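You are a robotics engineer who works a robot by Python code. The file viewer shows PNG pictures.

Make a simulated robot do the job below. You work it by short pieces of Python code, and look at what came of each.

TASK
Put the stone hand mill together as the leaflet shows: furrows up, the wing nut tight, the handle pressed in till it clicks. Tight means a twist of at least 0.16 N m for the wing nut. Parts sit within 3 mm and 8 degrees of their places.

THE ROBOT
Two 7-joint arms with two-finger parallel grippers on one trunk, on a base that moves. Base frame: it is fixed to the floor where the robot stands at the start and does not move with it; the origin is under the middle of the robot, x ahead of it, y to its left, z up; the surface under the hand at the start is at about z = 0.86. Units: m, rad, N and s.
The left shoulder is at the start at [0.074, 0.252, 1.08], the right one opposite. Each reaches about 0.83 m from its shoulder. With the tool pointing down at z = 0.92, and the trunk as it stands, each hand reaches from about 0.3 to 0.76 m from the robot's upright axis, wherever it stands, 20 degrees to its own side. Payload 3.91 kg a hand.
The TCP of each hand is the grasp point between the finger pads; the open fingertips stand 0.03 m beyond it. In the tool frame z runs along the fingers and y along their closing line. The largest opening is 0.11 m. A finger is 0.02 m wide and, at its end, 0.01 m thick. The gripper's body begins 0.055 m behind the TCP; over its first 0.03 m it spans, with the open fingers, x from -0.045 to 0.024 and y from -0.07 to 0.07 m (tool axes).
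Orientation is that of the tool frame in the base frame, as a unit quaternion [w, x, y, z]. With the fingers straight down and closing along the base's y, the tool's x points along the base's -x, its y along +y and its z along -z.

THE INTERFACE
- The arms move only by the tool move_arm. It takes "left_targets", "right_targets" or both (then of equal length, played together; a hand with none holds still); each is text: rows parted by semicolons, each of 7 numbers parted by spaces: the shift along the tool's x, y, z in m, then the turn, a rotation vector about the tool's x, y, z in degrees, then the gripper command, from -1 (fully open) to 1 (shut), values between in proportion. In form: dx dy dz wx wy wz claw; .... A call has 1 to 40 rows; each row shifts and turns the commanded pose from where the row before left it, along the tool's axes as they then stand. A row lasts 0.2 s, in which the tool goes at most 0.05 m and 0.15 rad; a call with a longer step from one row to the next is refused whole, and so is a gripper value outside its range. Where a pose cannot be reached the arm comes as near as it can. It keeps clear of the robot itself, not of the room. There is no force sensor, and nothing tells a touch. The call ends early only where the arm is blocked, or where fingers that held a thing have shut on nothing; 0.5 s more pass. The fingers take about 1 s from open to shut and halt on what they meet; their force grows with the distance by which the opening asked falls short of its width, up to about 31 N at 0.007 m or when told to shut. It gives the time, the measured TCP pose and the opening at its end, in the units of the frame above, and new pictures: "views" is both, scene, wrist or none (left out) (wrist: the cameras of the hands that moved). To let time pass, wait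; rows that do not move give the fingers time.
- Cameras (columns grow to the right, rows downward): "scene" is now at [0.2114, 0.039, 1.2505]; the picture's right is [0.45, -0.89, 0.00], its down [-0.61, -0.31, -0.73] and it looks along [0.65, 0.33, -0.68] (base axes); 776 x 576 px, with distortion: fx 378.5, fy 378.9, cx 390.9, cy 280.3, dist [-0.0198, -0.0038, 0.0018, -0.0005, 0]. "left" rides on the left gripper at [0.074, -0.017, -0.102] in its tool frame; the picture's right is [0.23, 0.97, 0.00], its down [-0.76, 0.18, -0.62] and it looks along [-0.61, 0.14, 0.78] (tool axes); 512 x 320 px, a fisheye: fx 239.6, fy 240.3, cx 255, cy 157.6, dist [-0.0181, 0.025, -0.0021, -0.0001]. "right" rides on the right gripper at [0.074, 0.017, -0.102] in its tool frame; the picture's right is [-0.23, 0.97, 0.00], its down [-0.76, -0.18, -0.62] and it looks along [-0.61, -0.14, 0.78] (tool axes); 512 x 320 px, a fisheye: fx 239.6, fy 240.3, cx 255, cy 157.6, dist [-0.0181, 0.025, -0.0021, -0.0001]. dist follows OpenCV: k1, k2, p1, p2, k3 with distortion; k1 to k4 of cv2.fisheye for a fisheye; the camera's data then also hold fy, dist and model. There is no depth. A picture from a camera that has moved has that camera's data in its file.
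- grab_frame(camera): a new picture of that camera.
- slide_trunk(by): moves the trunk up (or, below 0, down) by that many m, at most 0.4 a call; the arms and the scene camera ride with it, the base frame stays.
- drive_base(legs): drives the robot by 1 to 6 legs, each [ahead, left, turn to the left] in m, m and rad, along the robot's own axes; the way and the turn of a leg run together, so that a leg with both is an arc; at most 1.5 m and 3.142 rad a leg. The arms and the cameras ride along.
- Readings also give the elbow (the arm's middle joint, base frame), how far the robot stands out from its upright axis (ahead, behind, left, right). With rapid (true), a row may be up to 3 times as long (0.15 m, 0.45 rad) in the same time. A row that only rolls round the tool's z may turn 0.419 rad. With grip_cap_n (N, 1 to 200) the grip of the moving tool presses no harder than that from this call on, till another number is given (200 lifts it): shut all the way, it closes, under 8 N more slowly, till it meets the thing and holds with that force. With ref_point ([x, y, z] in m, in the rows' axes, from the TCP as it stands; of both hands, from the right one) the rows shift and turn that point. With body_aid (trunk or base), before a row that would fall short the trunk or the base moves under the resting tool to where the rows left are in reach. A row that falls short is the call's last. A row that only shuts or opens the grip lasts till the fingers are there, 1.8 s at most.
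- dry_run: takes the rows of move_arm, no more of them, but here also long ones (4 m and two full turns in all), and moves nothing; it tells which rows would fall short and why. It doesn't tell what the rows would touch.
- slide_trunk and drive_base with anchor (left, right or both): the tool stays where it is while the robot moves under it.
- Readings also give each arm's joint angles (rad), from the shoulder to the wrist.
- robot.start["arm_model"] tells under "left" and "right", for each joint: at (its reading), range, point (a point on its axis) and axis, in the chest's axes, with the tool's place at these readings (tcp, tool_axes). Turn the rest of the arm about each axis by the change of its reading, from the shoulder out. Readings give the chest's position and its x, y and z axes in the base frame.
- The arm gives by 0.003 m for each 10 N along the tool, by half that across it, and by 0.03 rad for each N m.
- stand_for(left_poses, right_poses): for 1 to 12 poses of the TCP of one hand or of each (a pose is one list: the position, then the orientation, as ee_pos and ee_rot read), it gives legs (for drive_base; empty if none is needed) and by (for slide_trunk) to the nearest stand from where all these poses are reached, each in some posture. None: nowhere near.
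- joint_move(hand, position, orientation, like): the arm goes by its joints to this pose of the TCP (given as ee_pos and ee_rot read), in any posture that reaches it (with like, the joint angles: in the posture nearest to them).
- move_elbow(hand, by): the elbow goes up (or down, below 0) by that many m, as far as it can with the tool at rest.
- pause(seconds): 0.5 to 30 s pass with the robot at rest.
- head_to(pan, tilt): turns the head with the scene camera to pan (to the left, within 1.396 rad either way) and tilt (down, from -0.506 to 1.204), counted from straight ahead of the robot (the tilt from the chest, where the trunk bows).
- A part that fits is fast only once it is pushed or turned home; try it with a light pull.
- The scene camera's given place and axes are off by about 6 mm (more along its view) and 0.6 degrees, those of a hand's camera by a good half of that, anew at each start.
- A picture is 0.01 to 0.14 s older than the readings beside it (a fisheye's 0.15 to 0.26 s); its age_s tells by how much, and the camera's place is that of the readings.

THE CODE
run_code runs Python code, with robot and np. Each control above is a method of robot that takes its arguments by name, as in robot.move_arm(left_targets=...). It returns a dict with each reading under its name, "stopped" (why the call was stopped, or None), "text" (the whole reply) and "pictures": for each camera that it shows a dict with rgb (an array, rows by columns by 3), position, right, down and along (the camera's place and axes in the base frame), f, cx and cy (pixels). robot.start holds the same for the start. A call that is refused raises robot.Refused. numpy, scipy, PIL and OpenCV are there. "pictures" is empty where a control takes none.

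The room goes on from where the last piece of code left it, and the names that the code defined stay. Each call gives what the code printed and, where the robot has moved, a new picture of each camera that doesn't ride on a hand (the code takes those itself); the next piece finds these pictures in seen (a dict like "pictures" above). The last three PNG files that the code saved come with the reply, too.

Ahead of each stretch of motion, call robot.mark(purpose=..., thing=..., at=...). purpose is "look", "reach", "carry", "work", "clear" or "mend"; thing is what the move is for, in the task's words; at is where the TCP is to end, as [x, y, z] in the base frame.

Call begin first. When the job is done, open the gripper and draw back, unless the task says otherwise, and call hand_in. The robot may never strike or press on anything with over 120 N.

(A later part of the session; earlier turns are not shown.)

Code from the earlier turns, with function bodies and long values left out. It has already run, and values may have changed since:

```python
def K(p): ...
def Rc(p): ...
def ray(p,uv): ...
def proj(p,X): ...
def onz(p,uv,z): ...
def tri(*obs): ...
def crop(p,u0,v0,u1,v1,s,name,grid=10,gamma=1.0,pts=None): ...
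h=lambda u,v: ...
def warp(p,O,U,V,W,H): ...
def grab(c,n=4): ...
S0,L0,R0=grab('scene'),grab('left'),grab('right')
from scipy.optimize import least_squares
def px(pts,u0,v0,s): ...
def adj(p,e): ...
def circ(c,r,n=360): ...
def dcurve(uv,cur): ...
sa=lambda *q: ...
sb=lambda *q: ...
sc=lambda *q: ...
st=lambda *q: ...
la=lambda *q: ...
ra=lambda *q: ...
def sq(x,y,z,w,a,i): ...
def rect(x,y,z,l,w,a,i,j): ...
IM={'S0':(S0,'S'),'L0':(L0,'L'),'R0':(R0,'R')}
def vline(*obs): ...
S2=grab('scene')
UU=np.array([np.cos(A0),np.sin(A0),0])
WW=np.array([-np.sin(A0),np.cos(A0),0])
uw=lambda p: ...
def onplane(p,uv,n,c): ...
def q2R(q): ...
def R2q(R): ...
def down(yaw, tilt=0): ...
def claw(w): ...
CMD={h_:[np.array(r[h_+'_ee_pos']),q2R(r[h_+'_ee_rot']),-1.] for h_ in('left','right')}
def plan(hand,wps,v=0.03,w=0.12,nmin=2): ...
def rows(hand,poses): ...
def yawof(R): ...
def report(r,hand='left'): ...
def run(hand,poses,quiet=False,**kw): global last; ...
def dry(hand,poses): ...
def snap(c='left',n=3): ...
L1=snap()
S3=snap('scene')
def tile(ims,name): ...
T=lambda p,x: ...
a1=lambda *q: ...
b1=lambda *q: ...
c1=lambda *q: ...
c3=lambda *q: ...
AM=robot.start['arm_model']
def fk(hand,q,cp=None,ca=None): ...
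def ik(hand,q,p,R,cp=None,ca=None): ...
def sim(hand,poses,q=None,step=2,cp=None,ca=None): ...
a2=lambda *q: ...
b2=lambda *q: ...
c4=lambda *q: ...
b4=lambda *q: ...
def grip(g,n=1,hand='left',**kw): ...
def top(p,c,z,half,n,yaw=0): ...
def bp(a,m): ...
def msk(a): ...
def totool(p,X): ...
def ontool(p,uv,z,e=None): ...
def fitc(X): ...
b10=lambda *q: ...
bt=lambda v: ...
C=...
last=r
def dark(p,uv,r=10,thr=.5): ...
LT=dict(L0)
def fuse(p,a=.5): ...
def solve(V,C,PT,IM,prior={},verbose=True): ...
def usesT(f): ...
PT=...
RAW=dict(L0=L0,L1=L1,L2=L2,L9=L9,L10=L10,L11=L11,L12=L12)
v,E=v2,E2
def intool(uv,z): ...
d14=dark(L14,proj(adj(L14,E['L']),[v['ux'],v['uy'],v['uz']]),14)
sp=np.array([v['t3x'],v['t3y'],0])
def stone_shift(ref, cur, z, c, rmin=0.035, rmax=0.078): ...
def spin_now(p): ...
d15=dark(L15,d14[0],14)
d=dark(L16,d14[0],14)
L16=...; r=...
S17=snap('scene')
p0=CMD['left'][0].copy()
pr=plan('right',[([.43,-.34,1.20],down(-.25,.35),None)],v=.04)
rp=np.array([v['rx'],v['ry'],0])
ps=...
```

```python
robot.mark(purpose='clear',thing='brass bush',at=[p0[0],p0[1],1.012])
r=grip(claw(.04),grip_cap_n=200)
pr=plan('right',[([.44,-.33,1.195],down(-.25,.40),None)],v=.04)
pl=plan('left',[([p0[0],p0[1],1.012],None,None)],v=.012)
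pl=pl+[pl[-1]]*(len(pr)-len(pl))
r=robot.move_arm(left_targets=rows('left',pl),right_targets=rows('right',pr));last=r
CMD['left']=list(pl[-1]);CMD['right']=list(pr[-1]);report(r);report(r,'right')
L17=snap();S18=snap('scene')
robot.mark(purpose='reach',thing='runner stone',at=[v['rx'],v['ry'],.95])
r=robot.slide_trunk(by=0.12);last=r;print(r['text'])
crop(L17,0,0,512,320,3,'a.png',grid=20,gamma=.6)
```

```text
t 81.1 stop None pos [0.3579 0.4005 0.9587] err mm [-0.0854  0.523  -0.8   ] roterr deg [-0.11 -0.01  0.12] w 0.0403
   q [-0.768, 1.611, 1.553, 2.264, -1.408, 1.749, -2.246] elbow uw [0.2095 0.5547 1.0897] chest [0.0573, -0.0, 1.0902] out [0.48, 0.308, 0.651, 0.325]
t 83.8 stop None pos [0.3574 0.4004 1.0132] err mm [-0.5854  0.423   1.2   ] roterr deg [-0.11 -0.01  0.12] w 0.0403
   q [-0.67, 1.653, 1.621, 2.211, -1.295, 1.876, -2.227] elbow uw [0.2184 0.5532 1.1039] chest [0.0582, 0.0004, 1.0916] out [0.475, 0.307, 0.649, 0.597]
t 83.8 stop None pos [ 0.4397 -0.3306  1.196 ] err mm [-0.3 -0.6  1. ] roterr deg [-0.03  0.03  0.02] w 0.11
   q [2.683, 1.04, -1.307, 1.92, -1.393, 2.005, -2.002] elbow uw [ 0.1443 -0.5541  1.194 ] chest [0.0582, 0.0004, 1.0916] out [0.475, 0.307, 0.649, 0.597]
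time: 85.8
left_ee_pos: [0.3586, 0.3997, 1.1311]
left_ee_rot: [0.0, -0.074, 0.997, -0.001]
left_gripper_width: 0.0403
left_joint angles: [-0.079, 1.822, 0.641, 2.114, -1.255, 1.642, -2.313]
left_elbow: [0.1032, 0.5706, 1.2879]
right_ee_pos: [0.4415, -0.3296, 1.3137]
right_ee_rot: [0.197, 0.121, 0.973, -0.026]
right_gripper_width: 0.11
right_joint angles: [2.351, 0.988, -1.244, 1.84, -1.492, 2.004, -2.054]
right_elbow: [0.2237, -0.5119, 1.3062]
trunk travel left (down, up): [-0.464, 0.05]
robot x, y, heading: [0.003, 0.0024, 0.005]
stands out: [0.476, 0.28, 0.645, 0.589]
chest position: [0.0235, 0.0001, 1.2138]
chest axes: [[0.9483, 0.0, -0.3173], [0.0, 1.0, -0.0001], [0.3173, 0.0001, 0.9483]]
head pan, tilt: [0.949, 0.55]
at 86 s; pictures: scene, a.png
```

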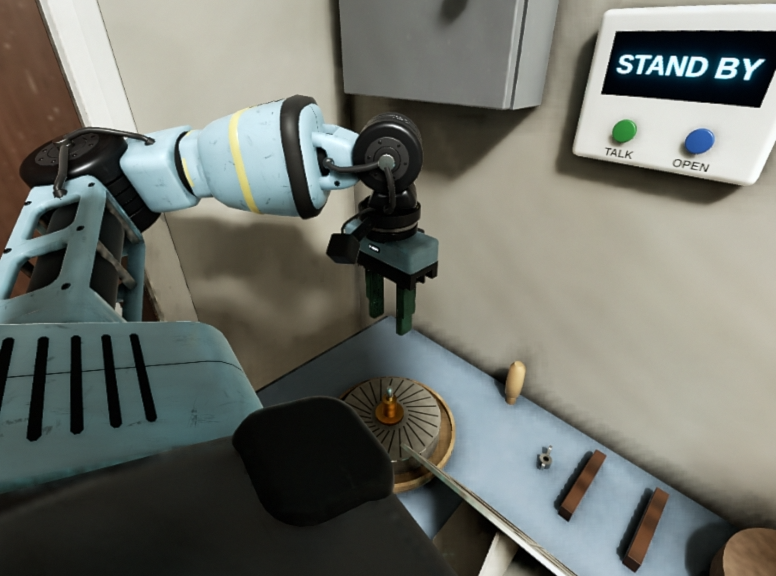

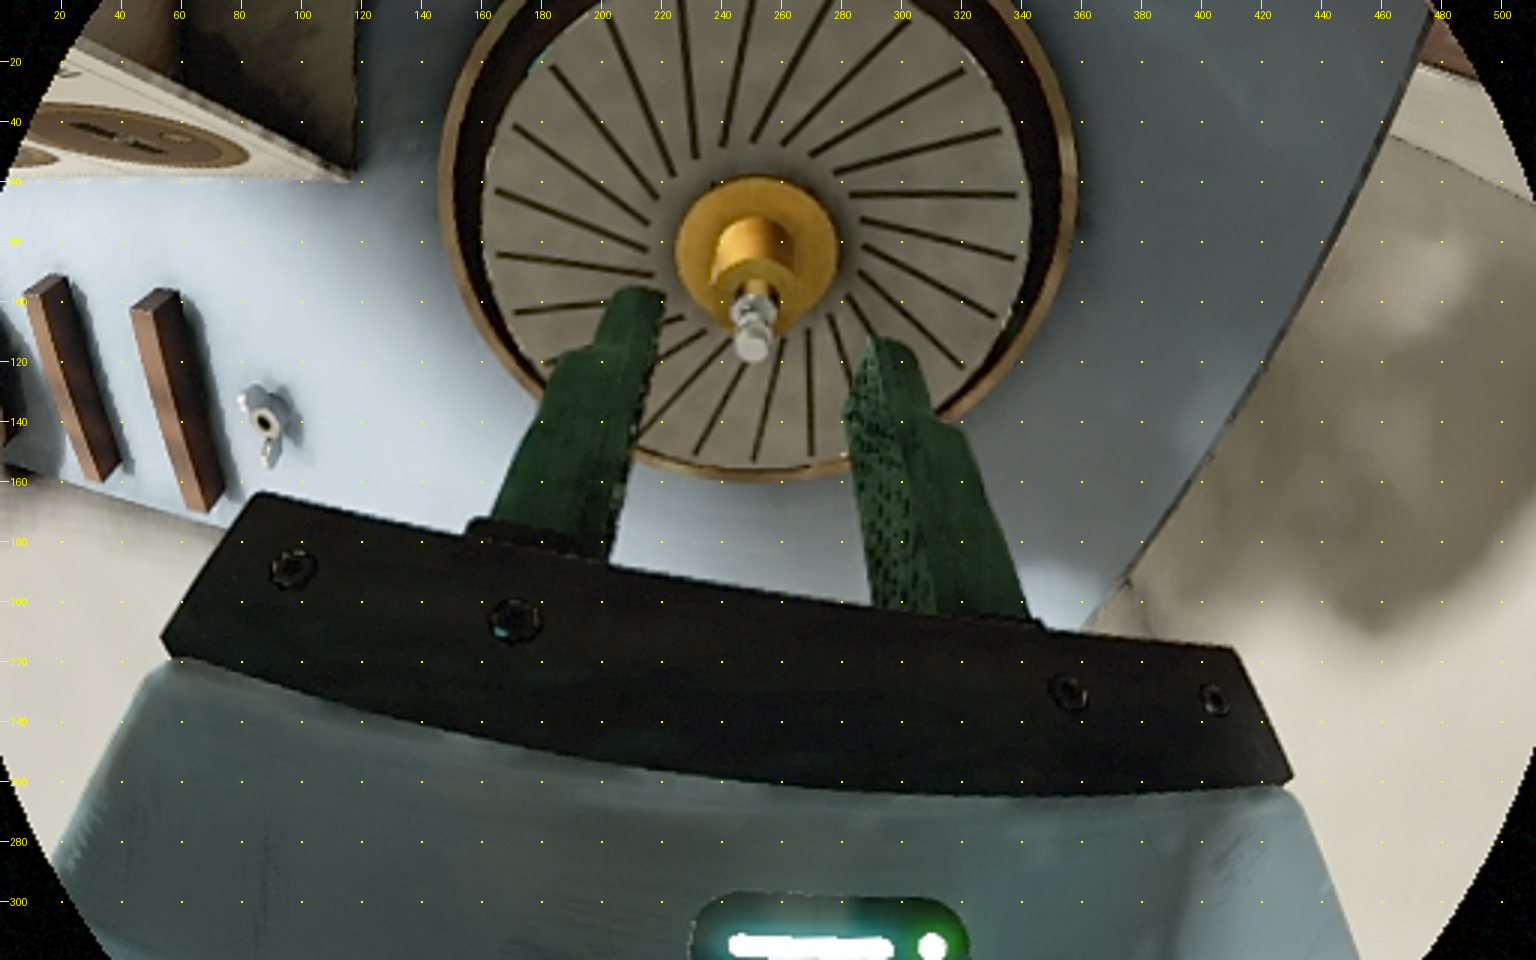

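```python
def sync():
    for h_ in('left','right'): CMD[h_][0]=np.array(last[h_+'_ee_pos']);CMD[h_][1]=q2R(last[h_+'_ee_rot'])
sync()
S19=snap('scene')
for a,b in (((345,295),(624,132)),((404,295),(699,140)),((274,286),(541,106)),((236,282),(512,109))):
    X,e=tri((adj(S2,E['S']),a),(adj(S19,E['S']),b));print('wall thing',uw(X),e)
cTR,e=tri((adj(S0,E['S']),(48.5,295)),(adj(S3,E['S']),(315.5,342)),(adj(L0,E['L']),(136,26)),(adj(S19,E['S']),(403,448)));print('card corner',uw(cTR),e)
cBR=onz(adj(L1,E['L']),(151,15),v['zt']);print(uw(cBR))
card=np.array([cTR+(cBR-cTR)*a-WW*b for a in np.linspace(0,1,30) for b in np.linspace(0,.42,40)])
def segd(P,a,b):
    d=b-a;t=np.clip((P-a)@d/(d@d),0,1);return np.linalg.norm(P-a-t[:,None]*d,axis=1).min()
def clear(q,cp=None,ca=None):
    P_,R,_=fk('left',q,cp,ca);t=lambda x:P_[-1]+R.apply(x)
    caps=[(P_[1],P_[3],.07),(P_[3],P_[5],.065),(P_[5],t([0,0,-.11]),.055),(t([-.01,-.05,-.08]),t([-.01,.05,-.08]),.045),(t([.085,-.02,-.115]),t([.05,-.01,-.13]),.028),(t([0,0,-.05]),t([0,0,.01]),.03)]
    return min(segd(card,a,b)-r_ for a,b,r_ in caps),min(.657-max(a@UU,b@UU)-r_ for a,b,r_ in caps)
rg=np.array(AM['left']['range'])
def postures(p,R,seed,j1s=np.arange(1.5,2.96,.1),cp=None,ca=None):
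    q=np.array(seed,float)
    for j1 in j1s:
        def f(x):
            P_,R_,_=fk('left',np.r_[j1,x],cp,ca);return np.r_[(P_[-1]-p)*10,(R_*R.inv()).as_rotvec()*2]
        s=least_squares(f,np.array(seed[1:]))
        if s.cost<1e-6:
            q=np.r_[j1,s.x];print('  ',q.round(2),'margin %.2f'%np.minimum(q-rg[:,0],rg[:,1]-q).min(),'card/wall',np.round(clear(q,cp,ca),3),'elbow',uw(fk('left',q,cp,ca)[0][3]).round(3))
for tl in (0,.2):
  for z in (.95,1.02):
    print(tl,z);postures(rp+[0,0,z],down(v['ya'],tl),[2,-.3,-1.5,1.0,-1.5,1.5,-2.],np.arange(1.6,2.3,.08))
    print(dry('left',[(rp+[0,0,z],down(v['ya'],tl),0)])['text'])
```

```text
wall thing [0.6182 0.1777 1.3348] [0.0001, 0.0001]
wall thing [0.6299 0.111  1.3349] [0.0005, 0.0005]
wall thing [0.6493 0.2908 1.3477] [0.0, 0.0]
wall thing [0.5775 0.2926 1.35  ] [0.0, 0.0]
card corner [0.2789 0.1846 1.1363] [0.0012, 0.0016, 0.0011, 0.003]
[0.4322 0.1875 0.8697]
0 0.95
   [ 1.6  -0.17 -1.21  0.84 -2.06  1.67 -2.07] margin 0.23 card/wall [-0.055  0.052] elbow [0.377 0.108 1.124]
   [ 1.68 -0.15 -1.39  0.84 -1.87  1.59 -2.03] margin 0.25 card/wall [-0.041  0.052] elbow [0.384 0.113 1.144]
   [ 1.76 -0.14 -1.56  0.84 -1.69  1.5  -2.02] margin 0.26 card/wall [-0.027  0.052] elbow [0.388 0.114 1.164]
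   [ 1.84 -0.15 -1.74  0.84 -1.51  1.42 -2.01] margin 0.25 card/wall [-0.013  0.052] elbow [0.39  0.112 1.185]
   [ 1.92 -0.17 -1.91  0.84 -1.31  1.33 -2.03] margin 0.23 card/wall [0.    0.052] elbow [0.388 0.107 1.206]
   [ 2.   -0.21 -2.1   0.84 -1.11  1.24 -2.06] margin 0.20 card/wall [0.013 0.052] elbow [0.384 0.098 1.226]
   [ 2.08 -0.26 -2.31  0.84 -0.86  1.16 -2.12] margin 0.14 card/wall [0.026 0.052] elbow [0.375 0.085 1.246]
   [ 2.16 -0.35 -2.56  0.84 -0.54  1.07 -2.23] margin 0.00 card/wall [0.039 0.052] elbow [0.36  0.065 1.264]
   [ 2.24 -0.55 -3.03  0.84  0.09  1.02 -2.49] margin -0.47 card/wall [0.051 0.052] elbow [0.325 0.022 1.275]
left hand would fall short: row 1 (row 1: joint 1, 2 at its end (1 is at the shoulder); short by 0.23 m and 0.0 rad; another posture of the arm reaches the last pose; with body_aid the robot looks for a place from which the rows are in reach)
0 1.02
   [ 1.6  -0.23 -0.91  0.88 -2.29  1.89 -2.12] margin 0.12 card/wall [-0.05   0.052] elbow [0.373 0.094 1.133]
   [ 1.68 -0.18 -1.1   0.88 -2.07  1.81 -2.06] margin 0.20 card/wall [-0.035  0.052] elbow [0.383 0.106 1.152]
   [ 1.76 -0.15 -1.28  0.88 -1.87  1.72 -2.02] margin 0.25 card/wall [-0.021  0.052] elbow [0.389 0.113 1.173]
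   [ 1.84 -0.13 -1.45  0.88 -1.69  1.64 -2.  ] margin 0.27 card/wall [-0.008  0.052] elbow [0.392 0.117 1.194]
   [ 1.92 -0.13 -1.61  0.88 -1.52  1.55 -2.  ] margin 0.27 card/wall [0.006 0.052] elbow [0.393 0.118 1.215]
   [ 2.   -0.14 -1.78  0.88 -1.34  1.47 -2.01] margin 0.26 card/wall [0.019 0.052] elbow [0.39  0.115 1.236]
   [ 2.08 -0.16 -1.96  0.88 -1.16  1.38 -2.04] margin 0.24 card/wall [0.032 0.052] elbow [0.385 0.11  1.256]
   [ 2.16 -0.2  -2.14  0.88 -0.95  1.3  -2.09] margin 0.20 card/wall [0.044 0.052] elbow [0.377 0.1   1.276]
   [ 2.24 -0.27 -2.34  0.88 -0.71  1.22 -2.16] margin 0.14 card/wall [0.056 0.052] elbow [0.365 0.086 1.295]
left hand would fall short: row 1 (row 1: joint 2 at its end (1 is at the shoulder); short by 0.222 m and 0.0 rad; another posture of the arm reaches the last pose; with body_aid the robot looks for a place from which the rows are in reach)
0.2 0.95
   [ 1.6  -0.09 -1.32  1.08 -2.15  1.6  -1.91] margin 0.31 card/wall [-0.056  0.077] elbow [0.386 0.133 1.119]
   [ 1.68 -0.08 -1.46  1.08 -2.01  1.52 -1.86] margin 0.33 card/wall [-0.042  0.077] elbow [0.392 0.136 1.141]
   [ 1.76 -0.07 -1.59  1.08 -1.88  1.44 -1.83] margin 0.33 card/wall [-0.027  0.077] elbow [0.396 0.136 1.163]
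   [ 1.84 -0.08 -1.73  1.08 -1.74  1.36 -1.81] margin 0.32 card/wall [-0.013  0.077] elbow [0.398 0.134 1.185]
   [ 1.92 -0.1  -1.87  1.08 -1.6   1.27 -1.8 ] margin 0.30 card/wall [0.001 0.077] elbow [0.397 0.129 1.207]
   [ 2.   -0.13 -2.01  1.08 -1.46  1.18 -1.81] margin 0.27 card/wall [0.015 0.077] elbow [0.393 0.121 1.229]
   [ 2.08 -0.17 -2.16  1.08 -1.29  1.08 -1.83] margin 0.23 card/wall [0.028 0.077] elbow [0.386 0.11  1.251]
   [ 2.16 -0.23 -2.32  1.08 -1.09  0.98 -1.87] margin 0.17 card/wall [0.042 0.077] elbow [0.375 0.094 1.272]
   [ 2.24 -0.32 -2.5   1.08 -0.84  0.88 -1.96] margin 0.07 card/wall [0.054 0.077] elbow [0.359 0.074 1.29 ]
left hand would fall short: row 1 (row 1: joint 1, 2 at its end (1 is at the shoulder); short by 0.224 m and 0.087 rad; another posture of the arm reaches the last pose; with body_aid the robot looks for a place from which the rows are in reach)
0.2 1.02
   [ 1.6  -0.13 -1.08  1.11 -2.28  1.81 -1.97] margin 0.20 card/wall [-0.052  0.077] elbow [0.383 0.121 1.127]
   [ 1.68 -0.1  -1.22  1.11 -2.13  1.73 -1.92] margin 0.27 card/wall [-0.037  0.077] elbow [0.392 0.13  1.148]
   [ 1.76 -0.08 -1.35  1.11 -1.99  1.65 -1.87] margin 0.33 card/wall [-0.023  0.077] elbow [0.397 0.135 1.17 ]
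   [ 1.84 -0.06 -1.49  1.11 -1.85  1.57 -1.84] margin 0.34 card/wall [-0.008  0.077] elbow [0.4   0.138 1.192]
   [ 1.92 -0.06 -1.62  1.11 -1.72  1.49 -1.83] margin 0.34 card/wall [0.006 0.077] elbow [0.4   0.139 1.215]
   [ 2.   -0.07 -1.75  1.11 -1.59  1.4  -1.82] margin 0.33 card/wall [0.019 0.077] elbow [0.398 0.137 1.237]
   [ 2.08 -0.09 -1.88  1.11 -1.45  1.31 -1.82] margin 0.31 card/wall [0.033 0.077] elbow [0.394 0.132 1.259]
   [ 2.16 -0.12 -2.02  1.11 -1.3   1.22 -1.84] margin 0.28 card/wall [0.045 0.077] elbow [0.386 0.124 1.281]
   [ 2.24 -0.17 -2.17  1.11 -1.14  1.13 -1.88] margin 0.23 card/wall [0.058 0.077] elbow [0.376 0.113 1.302]
left hand would fall short: row 1 (row 1: joint 1, 2 at its end (1 is at the shoulder); short by 0.216 m and 0.087 rad; another posture of the arm reaches the last pose; with body_aid the robot looks for a place from which the rows are in reach)
at 86 s; pictures: scene
```

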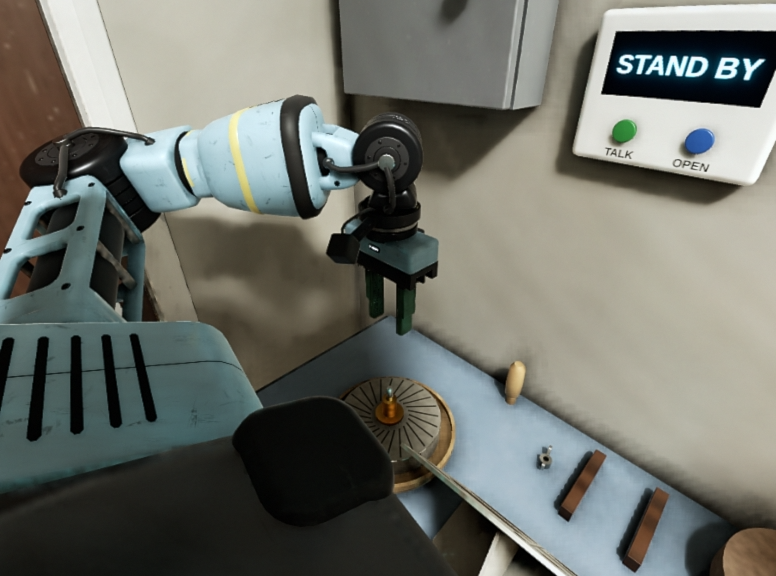

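```python
q0=np.array(last['left_joint angles'])
def ikj1(p,R,j1,seed):
    def f(x):
        P_,R_,_=fk('left',np.r_[j1,x]);return np.r_[(P_[-1]-p)*10,(R_*R.inv()).as_rotvec()*2]
    s=least_squares(f,np.array(seed[1:]));return np.r_[j1,s.x],s.cost
Rr=down(v['ya'])
for pe,j1 in (([.36,.40,1.11],2.6),([.40,.33,1.10],2.5),([.42,.28,1.09],2.45),([.42,.28,1.09],2.6)):
    pe=np.array(pe);q1,c=ikj1(pe,Rr,j1,[2.5,1.1,-2,2.1,-1.3,1.6,-2.2]);print('---',pe,q1.round(2),c)
    for a in np.linspace(0,1,7):
        q=q0+(q1-q0)*a;P_,R_,_=fk('left',q);print('  tcp',uw(P_[-1]).round(3),'wrist',uw(P_[5]).round(3),'elbow',uw(P_[3]).round(3),np.round(clear(q),3))
    q=q1
    for p in list(np.linspace(pe,rp+[0,0,1.01],12))+list(np.linspace(rp+[0,0,1.0],rp+[0,0,.955],4)):
        q,e=ik('left',q,p,Rr);print('(%.2f %.3f)'%(q[0],clear(q)[0]),end='')
    print(q.round(2),e)
```

```text
--- [0.36 0.4  1.11] [ 2.6   1.41 -2.03  2.13 -1.35  1.72 -2.29] 1.1063376135302332e-25
  tcp [0.419 0.337 1.131] wrist [0.419 0.336 1.321] elbow [0.194 0.546 1.29 ] [0.147 0.173]
  tcp [0.407 0.371 1.126] wrist [0.406 0.376 1.316] elbow [0.161 0.56  1.275] [0.147 0.186]
  tcp [0.4   0.381 1.112] wrist [0.4   0.398 1.301] elbow [0.147 0.567 1.248] [0.147 0.192]
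  tcp [0.401 0.371 1.099] wrist [0.403 0.398 1.287] elbow [0.153 0.568 1.223] [0.147 0.189]
  tcp [0.407 0.352 1.093] wrist [0.411 0.38  1.281] elbow [0.172 0.564 1.213] [0.147 0.181]
  tcp [0.415 0.337 1.097] wrist [0.419 0.355 1.286] elbow [0.193 0.557 1.223] [0.141 0.173]
  tcp [0.42  0.337 1.11 ] wrist [0.42  0.337 1.3  ] elbow [0.203 0.551 1.249] [0.142 0.172]
(2.60 0.142)(2.54 0.109)(2.49 0.086)(2.43 0.080)(2.38 0.084)(2.33 0.089)(2.29 0.094)(2.24 0.084)(2.20 0.068)(2.15 0.052)(2.10 0.036)(2.04 0.024)(2.02 0.021)(2.00 0.016)(1.97 0.010)(1.95 0.005)[ 1.95 -0.17 -1.95  0.85 -1.27  1.32 -2.03] 8.105687458381248e-06
--- [0.4  0.33 1.1 ] [ 2.5   1.16 -2.02  2.08 -1.31  1.56 -2.14] 1.5304262192423264e-24
  tcp [0.419 0.337 1.131] wrist [0.419 0.336 1.321] elbow [0.194 0.546 1.29 ] [0.147 0.173]
  tcp [0.41  0.364 1.115] wrist [0.41  0.382 1.304] elbow [0.163 0.562 1.261] [0.147 0.182]
  tcp [0.41  0.357 1.092] wrist [0.412 0.395 1.278] elbow [0.161 0.566 1.223] [0.147 0.18 ]
  tcp [0.418 0.323 1.076] wrist [0.425 0.376 1.258] elbow [0.185 0.56  1.196] [0.129 0.167]
  tcp [0.429 0.282 1.073] wrist [0.441 0.333 1.256] elbow [0.223 0.545 1.197] [0.102 0.151]
  tcp [0.438 0.256 1.081] wrist [0.449 0.288 1.268] elbow [0.256 0.526 1.23 ] [0.095 0.143]
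  tcp [0.448 0.261 1.1  ] wrist [0.448 0.261 1.29 ] elbow [0.266 0.51  1.287] [0.101 0.144]
(2.50 0.101)(2.45 0.090)(2.41 0.090)(2.37 0.093)(2.33 0.097)(2.29 0.100)(2.25 0.088)(2.22 0.074)(2.18 0.060)(2.14 0.047)(2.09 0.034)(2.04 0.024)(2.02 0.021)(2.00 0.016)(1.97 0.010)(1.95 0.005)[ 1.95 -0.17 -1.95  0.85 -1.27  1.32 -2.03] 8.105686939901388e-06
--- [0.42 0.28 1.09] [ 2.45  0.99 -2.02  2.04 -1.3   1.47 -2.04] 1.2975503764053046e-19
  tcp [0.419 0.337 1.131] wrist [0.419 0.336 1.321] elbow [0.194 0.546 1.29 ] [0.147 0.173]
  tcp [0.412 0.361 1.108] wrist [0.412 0.385 1.297] elbow [0.164 0.563 1.251] [0.147 0.18 ]
  tcp [0.416 0.342 1.08 ] wrist [0.419 0.394 1.263] elbow [0.169 0.565 1.206] [0.146 0.173]
  tcp [0.427 0.292 1.064] wrist [0.438 0.36  1.241] elbow [0.205 0.552 1.178] [0.105 0.154]
  tcp [0.437 0.236 1.063] wrist [0.456 0.301 1.24 ] elbow [0.254 0.528 1.184] [0.076 0.136]
  tcp [0.446 0.201 1.071] wrist [0.462 0.242 1.256] elbow [0.294 0.5   1.23 ] [0.077 0.13 ]
  tcp [0.46  0.209 1.09 ] wrist [0.46  0.208 1.28 ] elbow [0.303 0.473 1.304] [0.09  0.132]
(2.45 0.090)(2.41 0.092)(2.37 0.094)(2.34 0.097)(2.30 0.100)(2.27 0.092)(2.24 0.080)(2.20 0.068)(2.17 0.056)(2.13 0.044)(2.09 0.034)(2.04 0.025)(2.03 0.021)(2.00 0.016)(1.98 0.011)(1.95 0.005)[ 1.95 -0.17 -1.96  0.85 -1.26  1.31 -2.03] 8.10571980935226e-06
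--- [0.42 0.28 1.09] [ 2.6   0.94 -2.21  2.04 -1.23  1.36 -2.07] 1.6023703518539521e-27
  tcp [0.419 0.337 1.131] wrist [0.419 0.336 1.321] elbow [0.194 0.546 1.29 ] [0.147 0.173]
  tcp [0.412 0.357 1.105] wrist [0.413 0.387 1.293] elbow [0.163 0.564 1.248] [0.147 0.179]
  tcp [0.417 0.33  1.076] wrist [0.422 0.391 1.256] elbow [0.172 0.564 1.2  ] [0.134 0.17 ]
  tcp [0.428 0.271 1.061] wrist [0.443 0.349 1.234] elbow [0.213 0.548 1.175] [0.089 0.149]
  tcp [0.435 0.212 1.062] wrist [0.459 0.284 1.236] elbow [0.266 0.521 1.191] [0.065 0.133]
  tcp [0.442 0.184 1.07 ] wrist [0.462 0.227 1.254] elbow [0.301 0.491 1.249] [0.073 0.13 ]
  tcp [0.46  0.209 1.09 ] wrist [0.46  0.208 1.28 ] elbow [0.297 0.465 1.333] [0.09  0.132]
(2.60 0.090)(2.55 0.092)(2.50 0.094)(2.46 0.097)(2.42 0.100)(2.38 0.099)(2.33 0.088)(2.29 0.077)(2.25 0.066)(2.20 0.054)(2.15 0.044)(2.09 0.033)(2.08 0.030)(2.05 0.025)(2.03 0.019)(2.00 0.013)[ 2.   -0.2  -2.07  0.85 -1.13  1.26 -2.06] 8.144133962475356e-06
at 86 s; pictures: none, as the robot has not moved
```

```python
pe=np.array([.405,.32,1.11]);q1,c=ikj1(pe,Rr,2.8,[2.5,1.1,-2.3,2.1,-1.3,1.6,-2.2]);print(q1,c)
cs_=[(clear(q0+(q1-q0)*a),fk('left',q0+(q1-q0)*a)[0][-1][2]) for a in np.linspace(0,1,12)]
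print(min(c[0][0] for c in cs_),min(c[1] for c in cs_))
robot.mark(purpose='reach',thing='runner stone',at=[v['rx'],v['ry'],.955])
r=robot.joint_move(hand='left',position=pe.tolist(),orientation=R2q(Rr),like=q1.tolist());last=r
CMD['left'][0]=pe;CMD['left'][1]=Rr;report(r)
L18=snap()
r=robot.head_to(pan=0.35,tilt=0.72);last=r
ps=plan('left',[([.51,.12,1.07],None,None),(rp+[0,.015,1.02],None,None),(rp+[0,0,1.0],None,claw(.036))])
print(dry('left',ps)['text']);q=last['left_joint angles']
for p,R,g in ps:
    q,e=ik('left',q,p,R);print('(%.2f %.3f)'%(q[0],clear(q)[0]),end='')
print(q);print(dry('left',ps+[(rp+[0,0,.955],Rr,0)])['text'])
crop(L18,0,0,512,320,3,'a.png',grid=20,gamma=.7)
```

```text
[ 2.8     1.017  -2.3826  2.0645 -1.1841  1.3854 -2.1812] 5.954361294127837e-30
0.07183706706054097 1.0701264679446354
t 92.4 stop None pos [0.4046 0.3202 1.1098] err mm [-0.4  0.2 -0.2] roterr deg [-0.37  0.32 -0.09] w 0.0403
   q [2.723, 1.051, -2.29, 2.056, -1.211, 1.431, -2.173] elbow uw [0.2621 0.4907 1.3305] chest [0.0215, 0.0002, 1.2145] out [0.475, 0.28, 0.608, 0.589]
every row is in reach
(2.72 0.105)(2.70 0.104)(2.66 0.105)(2.62 0.109)(2.57 0.115)(2.53 0.121)(2.49 0.121)(2.46 0.114)(2.42 0.106)(2.39 0.098)(2.35 0.089)(2.31 0.079)(2.27 0.070)(2.23 0.060)(2.19 0.051)(2.15 0.045)(2.12 0.039)(2.10 0.035)(2.09 0.033)[ 2.0896 -0.1961 -2.085   0.8629 -1.0467  1.3017 -2.0713]
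every row is in reach
at 94 s; pictures: scene, a.png
```

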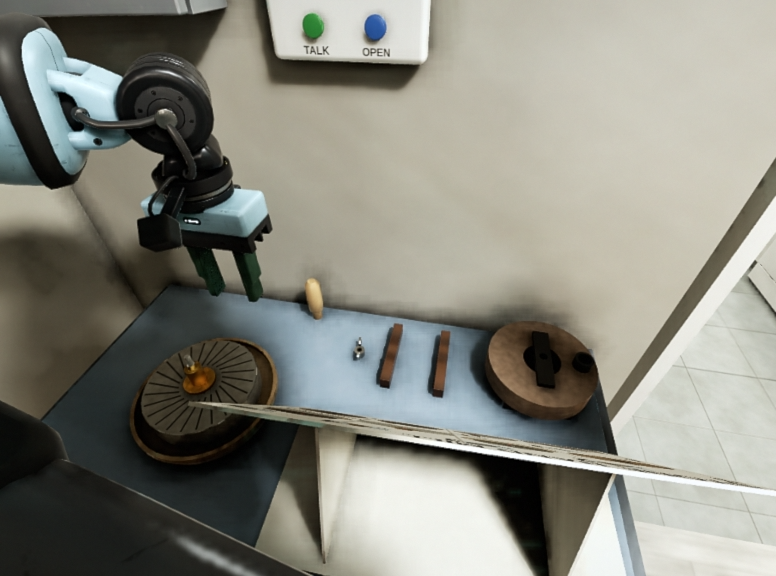

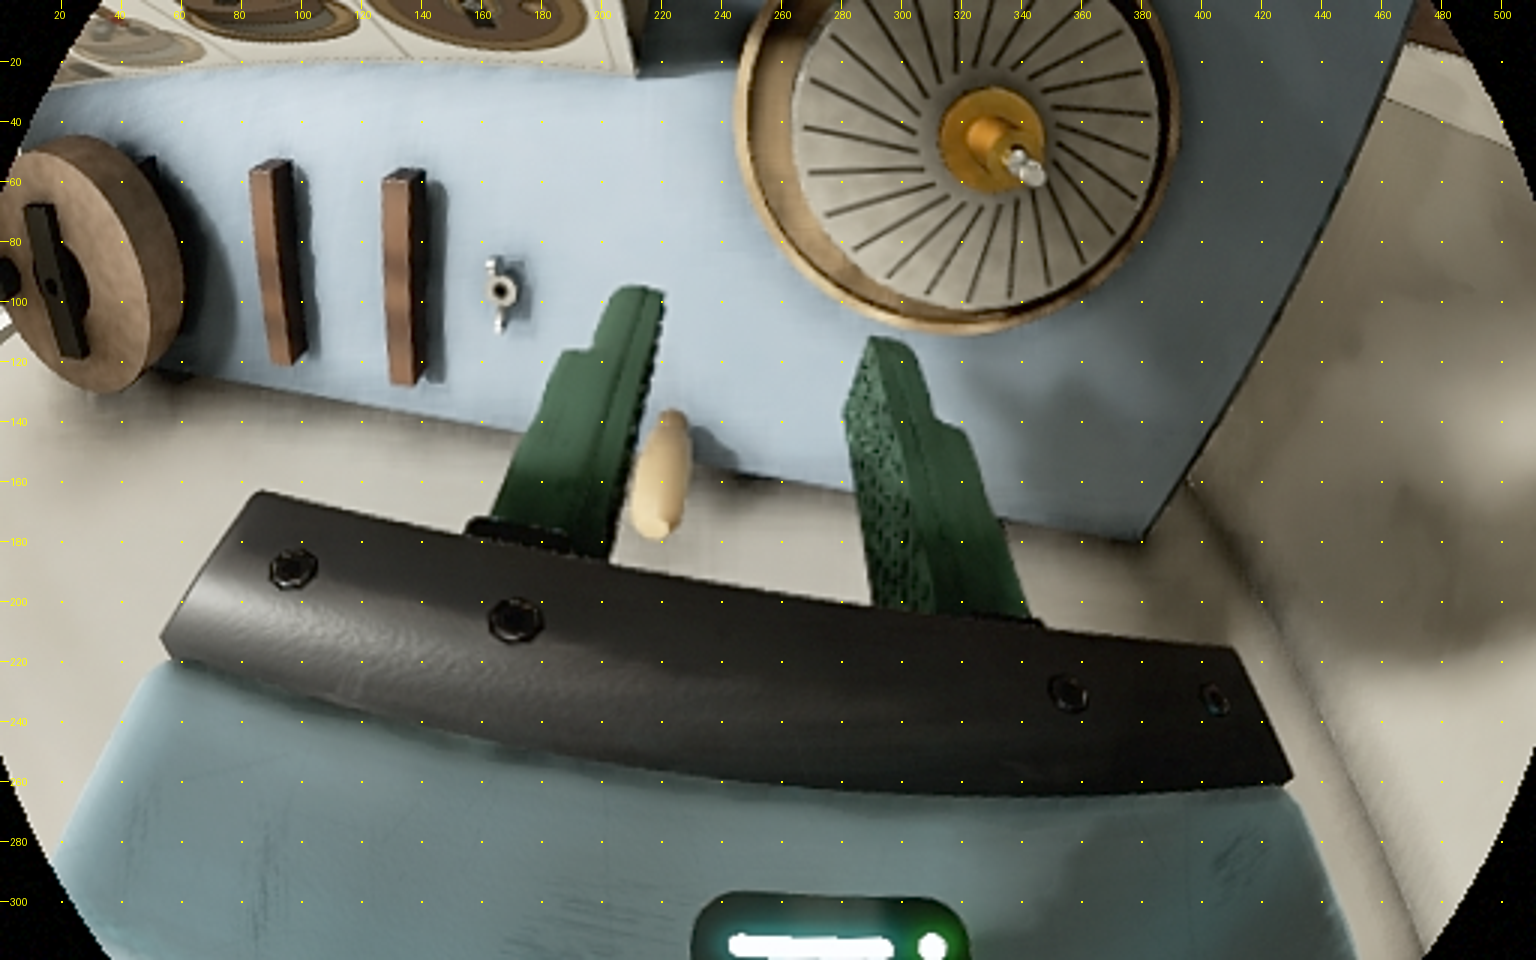

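```python
S20=snap('scene')
r=run('left',plan('left',[([.49,.16,1.085],None,None),([.535,.03,1.055],None,None)],v=.035))
print(clear(r['left_joint angles']))
L19=snap()
ps=plan('left',[(rp+[0,0,1.0],None,claw(.036))]);q=last['left_joint angles']
for p,R,g in ps: q,e=ik('left',q,p,R)
print(q,clear(q))
if clear(q)[0]>.025:
    r=run('left',ps);print(clear(r['left_joint angles']))
L20=snap()
crop(L19,0,0,512,320,3,'a.png',grid=20,gamma=.7)
crop(L20,0,0,512,320,3,'b.png',grid=20,gamma=.7)
crop(L20,160,10,310,170,8,'c.png',grid=10,gamma=.5)
```

```text
t 96.6 stop None pos [0.5359 0.0309 1.0551] err mm [0.9 0.9 0.1] roterr deg [ 0.11  0.01 -0.2 ] w 0.0403
   q [2.232, 0.15, -1.995, 1.312, -1.138, 1.323, -1.976] elbow uw [0.3979 0.2141 1.308 ] chest [0.0217, 0.0001, 1.2146] out [0.587, 0.28, 0.351, 0.589]
(np.float64(0.06516408468244292), np.float64(0.058128396756934986))
[ 2.0537 -0.1779 -2.0017  0.8636 -1.1404  1.3393 -2.0507] (np.float64(0.027480482133266218), np.float64(0.05196368155680903))
t 98.1 stop None pos [ 0.5585 -0.0649  1.0002] err mm [ 0.8473 -0.6653  0.2   ] roterr deg [ 0.11  0.01 -0.2 ] w 0.037
   q [2.042, -0.18, -1.984, 0.85, -1.159, 1.353, -2.058] elbow uw [0.3813 0.1046 1.2465] chest [0.0216, 0.0002, 1.2146] out [0.611, 0.28, 0.316, 0.589]
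(np.float64(0.025519342341691356), np.float64(0.05084705527880912))
at 98 s; pictures: scene, a.png, b.png, c.png
```

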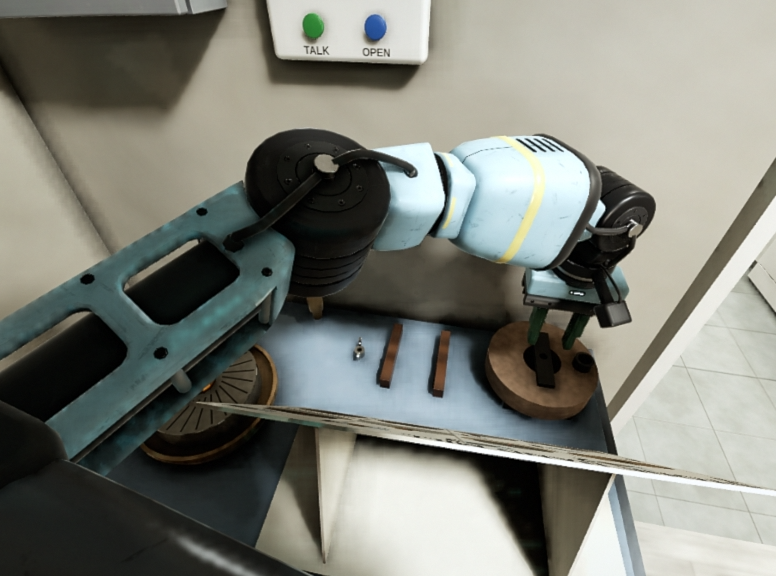

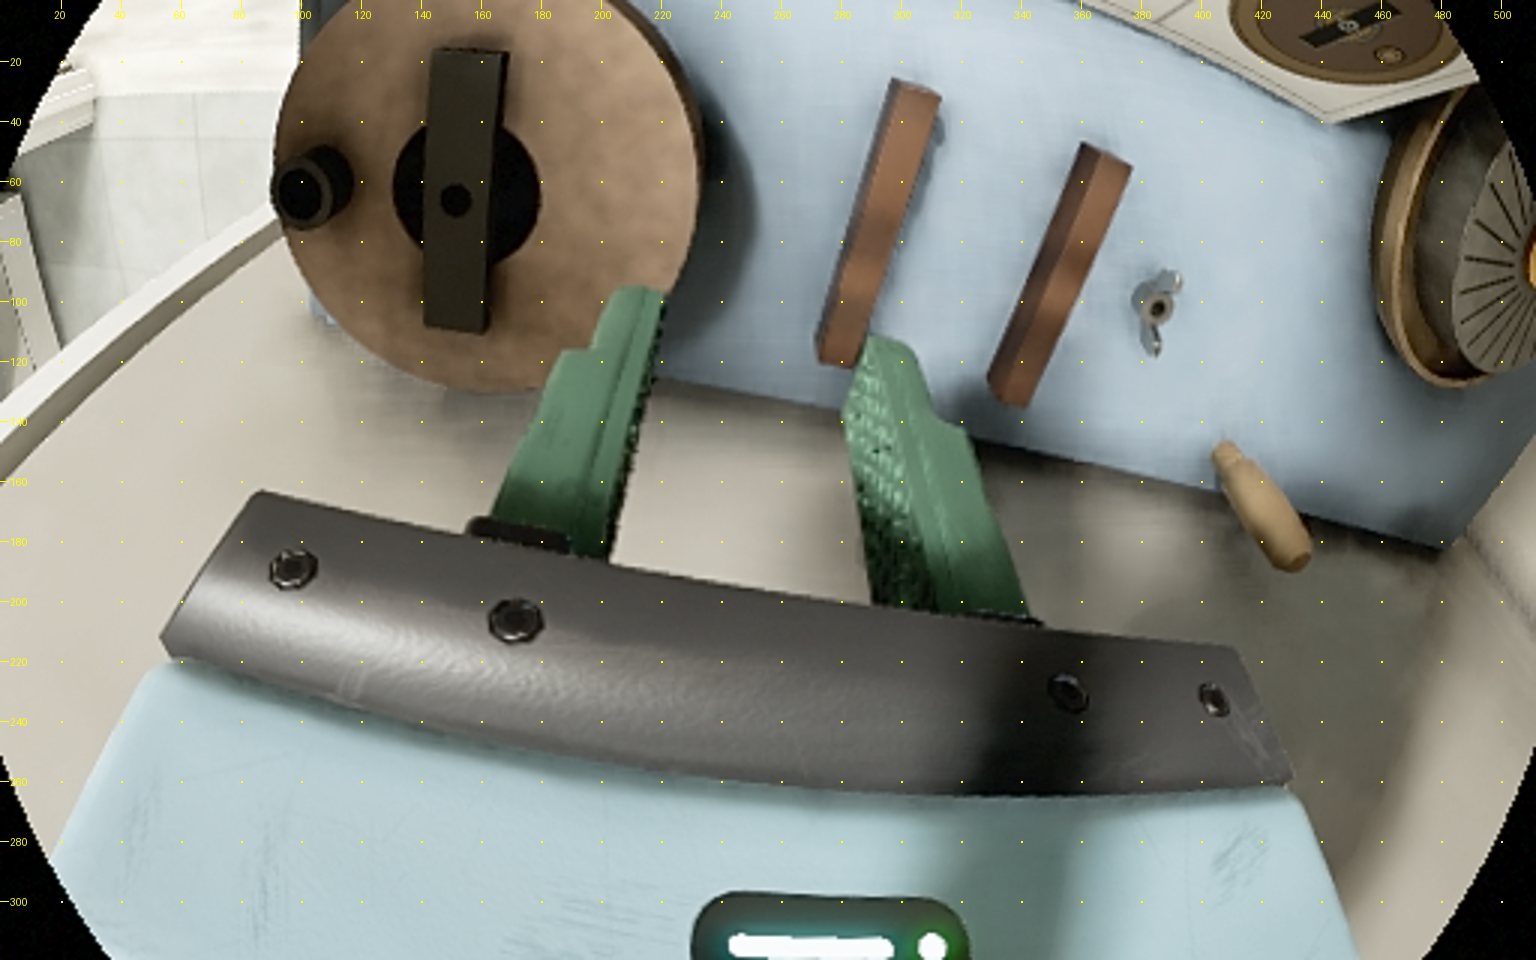

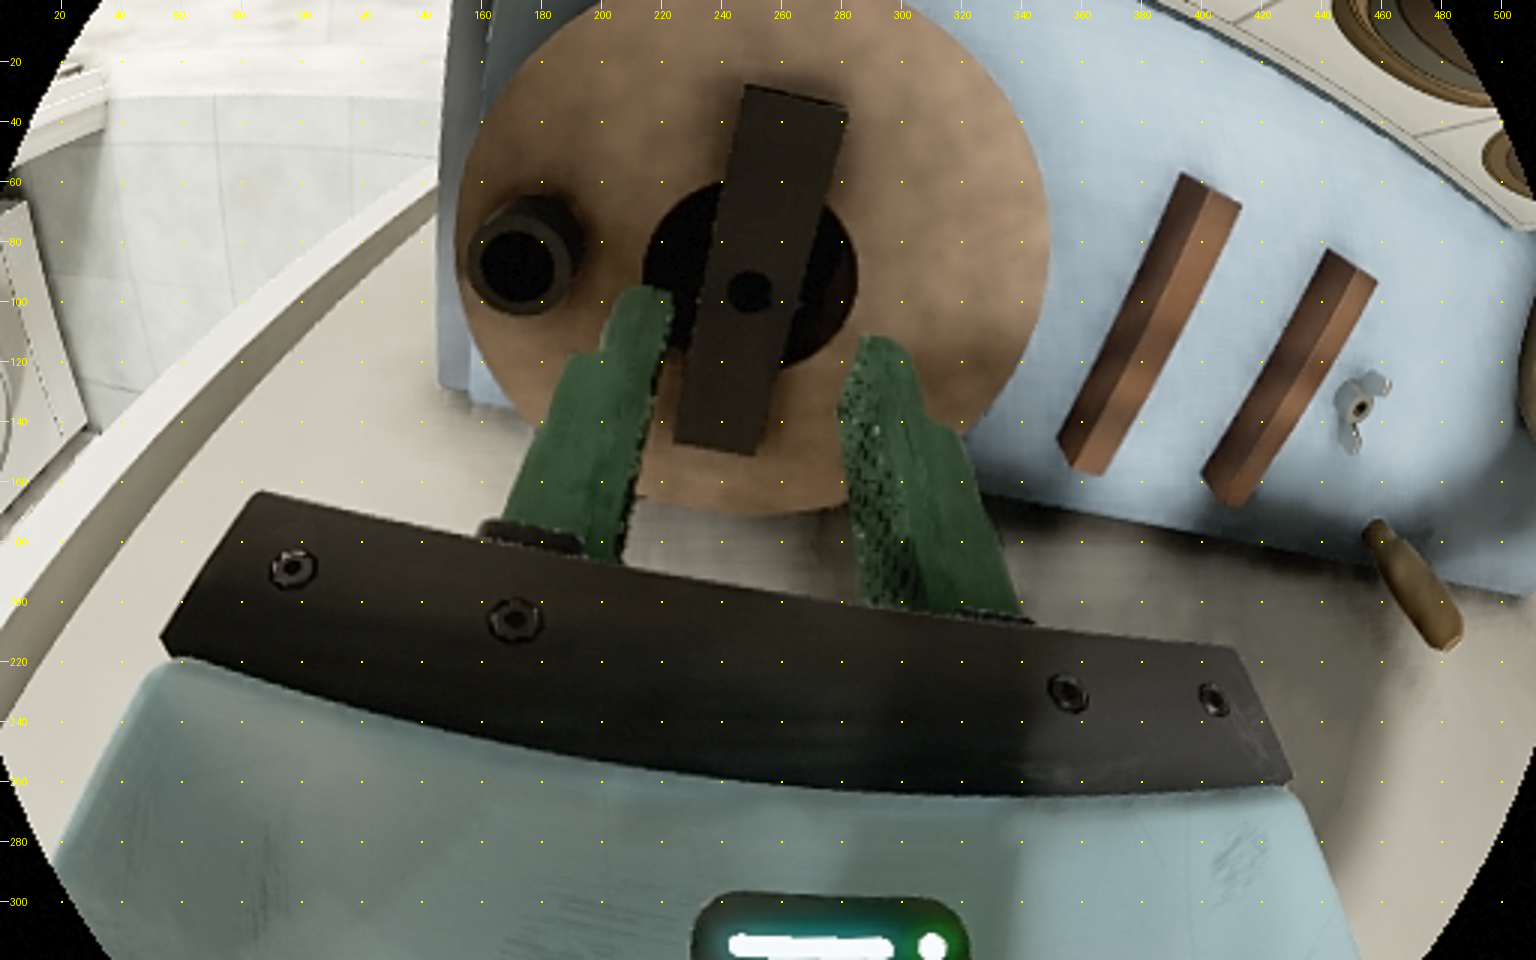

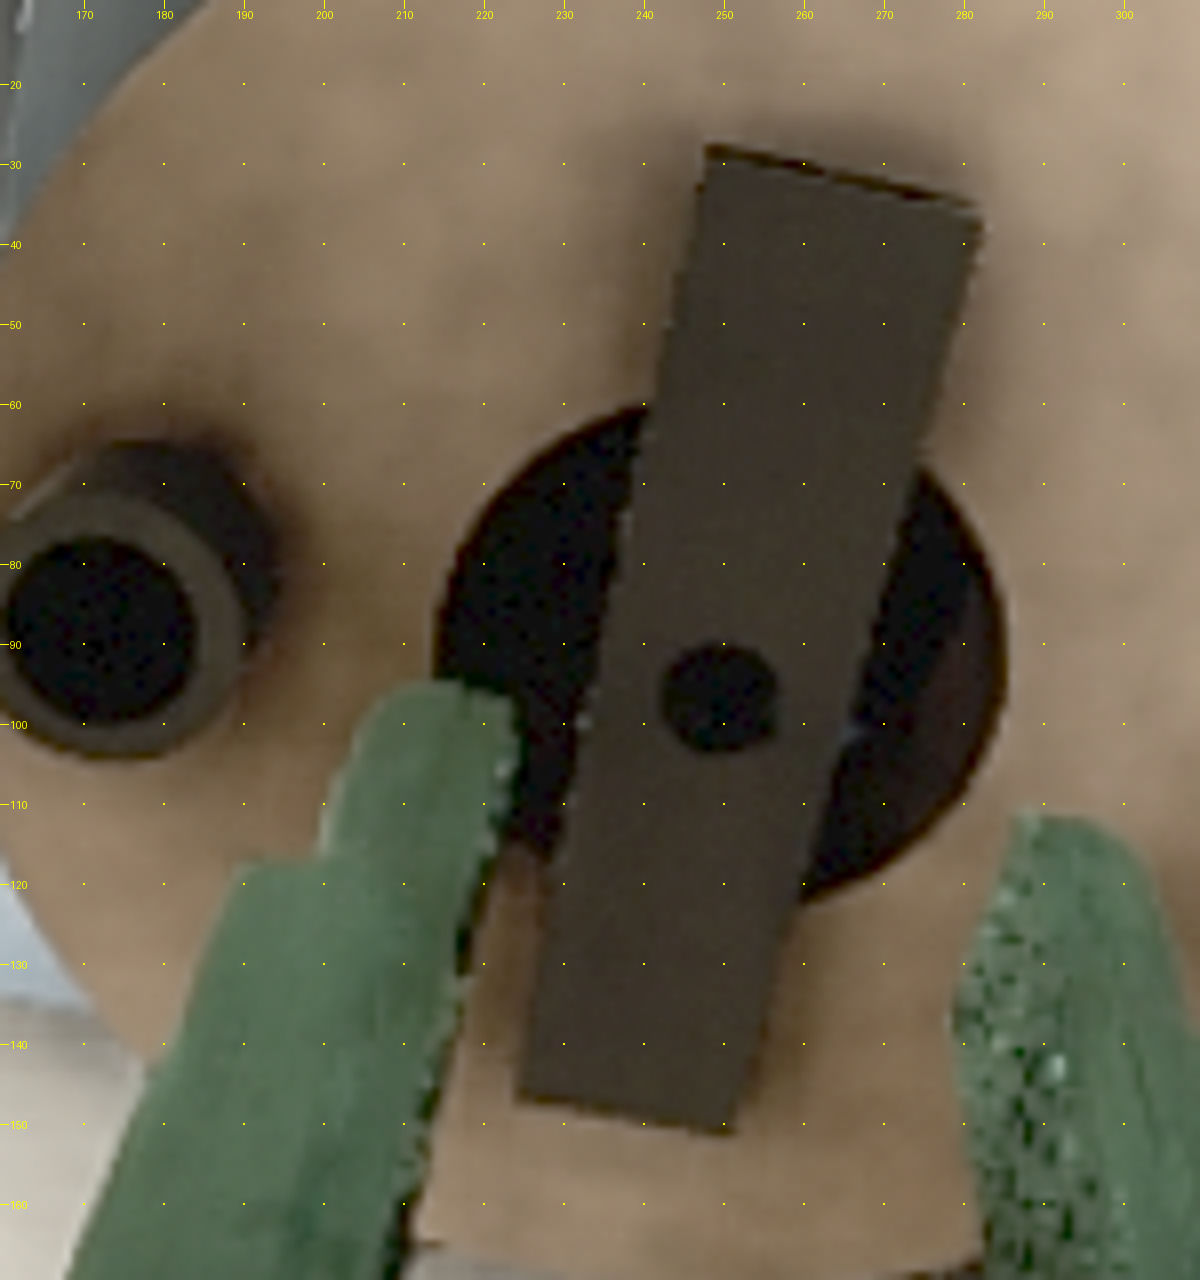

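```python
for k,p in (('L18',L18),('L19',L19),('L20',L20)): RAW[k]=p;IM[k]=(fuse(p),'L')
c20=lambda *q:px(q,160,10,8)
ry_=lambda v:[rect(v['rx'],v['ry'],v['yz'],v['yl'],v['yw'],v['ya'],i,j) for i,j in ((1,1),(1,-1),(-1,-1),(-1,1),(0,0))]+[[v['kx'],v['ky'],v['kz']]]
nh=lambda v:[[v['nx'],v['ny'],v['nz']],[v['hx'],v['hy'],v['hz']]]
PT+=[('L20',ry_,c20((733,1137),(513,1101),(703,153),(985,222),(720,699),(102,630))),
('L19',ry_,a2((484,334),(422,324),(431,52),(504,54),(456,200),(299,192))),
('L18',lambda v:[[v['rx'],v['ry'],v['yz']]]+nh(v),a2((51,286),(500,290),(656,528))),
('L19',nh,a2((1157,309),(1293,562))),('L20',nh,a2((1360,408),(1449,642)))]
C+=[('L20',lambda v:([v['rx'],v['ry'],v['rz']],v['er']),c20((432,675),(452,565),(500,485),(570,430),(645,403),(925,465),(980,540),(1007,660),(985,765),(920,850),(810,905))),
('L20',lambda v:([v['rx'],v['ry'],v['rz']],v['rr']),a2((456,230),(480,125),(555,12),(470,320),(530,425),(640,496),(760,516),(840,507),(985,410),(1035,320),(1049,225),(1025,120),(975,42))),
('L19',lambda v:([v['rx'],v['ry'],v['rz']],v['er']),a2((392,188),(403,145),(424,121),(402,228),(422,253),(505,122),(530,155),(541,200),(525,243),(495,264))),
('L20',lambda v:([v['kx'],v['ky'],v['kz']],v['ki']),c20((6,620),(35,555),(95,535),(165,562),(198,635),(175,700),(110,726),(35,693)))]
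v,E,cam=solve(v,C,PT,IM);CT=adj(LT,E['L'])
r=robot.move_elbow(hand='left',by=0.035);last=r;report(r);print(clear(r['left_joint angles']))
```

```text
cost 175.4047003260486
zt=0.8693(0.7), bx=0.4855(0.5), by=0.5957(0.6), bz=0.9007(0.7), br=0.0805(0.3), hw=0.0318(0.2), ha=0.5058(8.8), tx=0.4109(0.4), ty=0.3748(0.4), tz=0.8954(0.7), tr=0.1043(0.2), sz=0.9791(0.6), shz=0.9636(0.7), ow=0.0286(0.2), oa=0.1672(8.9), oz=0.9112(0.7), fz=0.8871(0.6), rx=0.5622(0.6), ry=-0.0657(0.4), rz=0.9254(0.8), rb=0.8908(1.2), rr=0.0807(0.3), er=0.0280(0.2), yz=0.9329(0.8), yl=0.0992(0.5), yw=0.0242(0.3), ya=0.1418(2.8), kx=0.5695(0.9), ky=-0.1218(0.6), kz=0.9423(1.2), kr=0.0137(0.4), ki=0.0093(0.2), ux=0.3338(0.4), uy=0.6034(0.5), uz=0.9038(0.7), ur=0.0113(0.4), uf=0.0224(0.4), hx=0.5741(0.7), hy=0.3297(0.6), hz=0.9576(0.8), nx=0.5182(0.6), ny=0.2194(0.5), nz=0.8808(0.7), fx=0.0090(0.2), t2x=0.3584(0.5), t2y=0.4018(0.6), o2a=0.1410(21.7), t3x=0.3581(0.6), t3y=0.4004(0.5), b3x=0.3585(0.4), b3y=0.4006(0.4), b3a=0.1425(7.9)
{'S': array([-0.0028, -0.0021, -0.0025, -0.0019,  0.0063,  0.0051]), 'L': array([-0.0006,  0.002 ,  0.0073, -0.0023,  0.0073, -0.0015]), 'R': array([ 0.0005,  0.0035,  0.002 , -0.0053,  0.0029,  0.0006])}
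t 99.2 stop None pos [ 0.5582 -0.065   1.0003] err mm [ 0.5473 -0.7653  0.3   ] roterr deg [ 0.   0.  -0.2] w 0.037
   q [2.147, -0.236, -2.225, 0.855, -0.883, 1.244, -2.121] elbow uw [0.3758 0.0932 1.2709] chest [0.0216, 0.0001, 1.2142] out [0.61, 0.28, 0.318, 0.589]
(np.float64(0.04162714341933568), np.float64(0.051393117324178006))
at 99 s; pictures: scene
```

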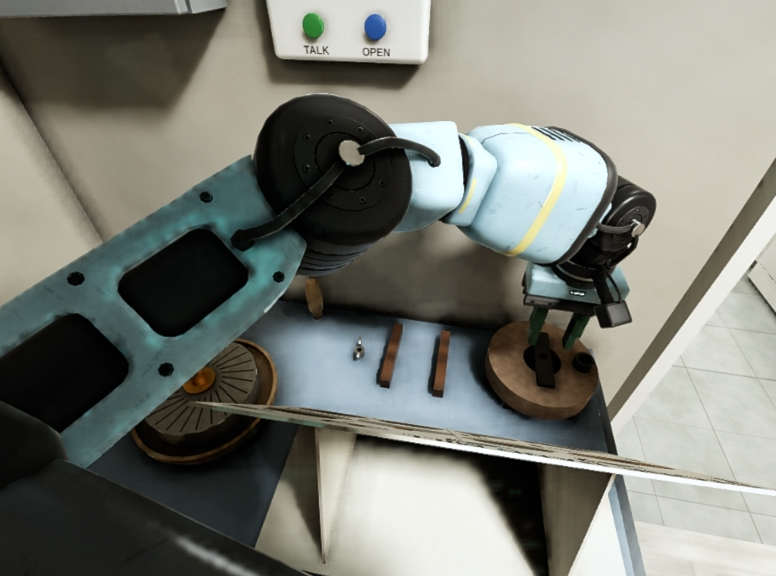

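```python
rp=np.array([v['rx'],v['ry'],0]);Rr=down(v['ya']+.003)
ps=plan('left',[(rp+[-.0005,.0006,.968],Rr,None)],v=.012);ps=[(p,R,claw(.0285)) for p,R,g in ps]
q=last['left_joint angles']
for p,R,g in ps+[(rp+[0,0,.95],Rr,0)]: q,e=ik('left',q,p,R)
print(q,e,clear(q),dry('left',ps+[(rp+[0,0,.95],Rr,0)])['text'])
r=run('left',ps);print(clear(r['left_joint angles']))
L21=snap(n=4);cl=adj(fuse(L21),E['L'])
d=dark(L21,proj(cl,[v['rx'],v['ry'],v['yz']]),11.5);print(d,intool(d[0],fuse(L21)['tcp'][2]-v['yz'])*1e3)
crop(L21,150,20,320,190,7,'c.png',grid=10,gamma=.5,pts=proj(cl,np.r_[ry_(v),circ([v['rx'],v['ry'],v['rz']],v['er'],40)]))
```

```text
[ 2.0398 -0.2677 -2.2657  0.7814 -0.91    1.1959 -2.1299] 2.027378216424092e-05 (np.float64(0.01989482529542512), np.float64(0.04772439801906808)) every row is in reach
t 100.2 stop None pos [ 0.5615 -0.0665  0.9685] err mm [-0.1804 -1.3584  0.5   ] roterr deg [-0.11 -0.01 -0.16] w 0.0282
   q [2.03, -0.227, -2.133, 0.808, -1.038, 1.26, -2.093] elbow uw [0.3795 0.0926 1.2386] chest [0.0209, -0.0004, 1.2148] out [0.613, 0.28, 0.318, 0.589]
(np.float64(0.021343041731713613), np.float64(0.04973822869782646))
(array([250.6327, 112.9175]), np.float64(8.830363060797062)) [-0.3993 -1.035  35.367 ]
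at 100 s; pictures: scene, c.png
```

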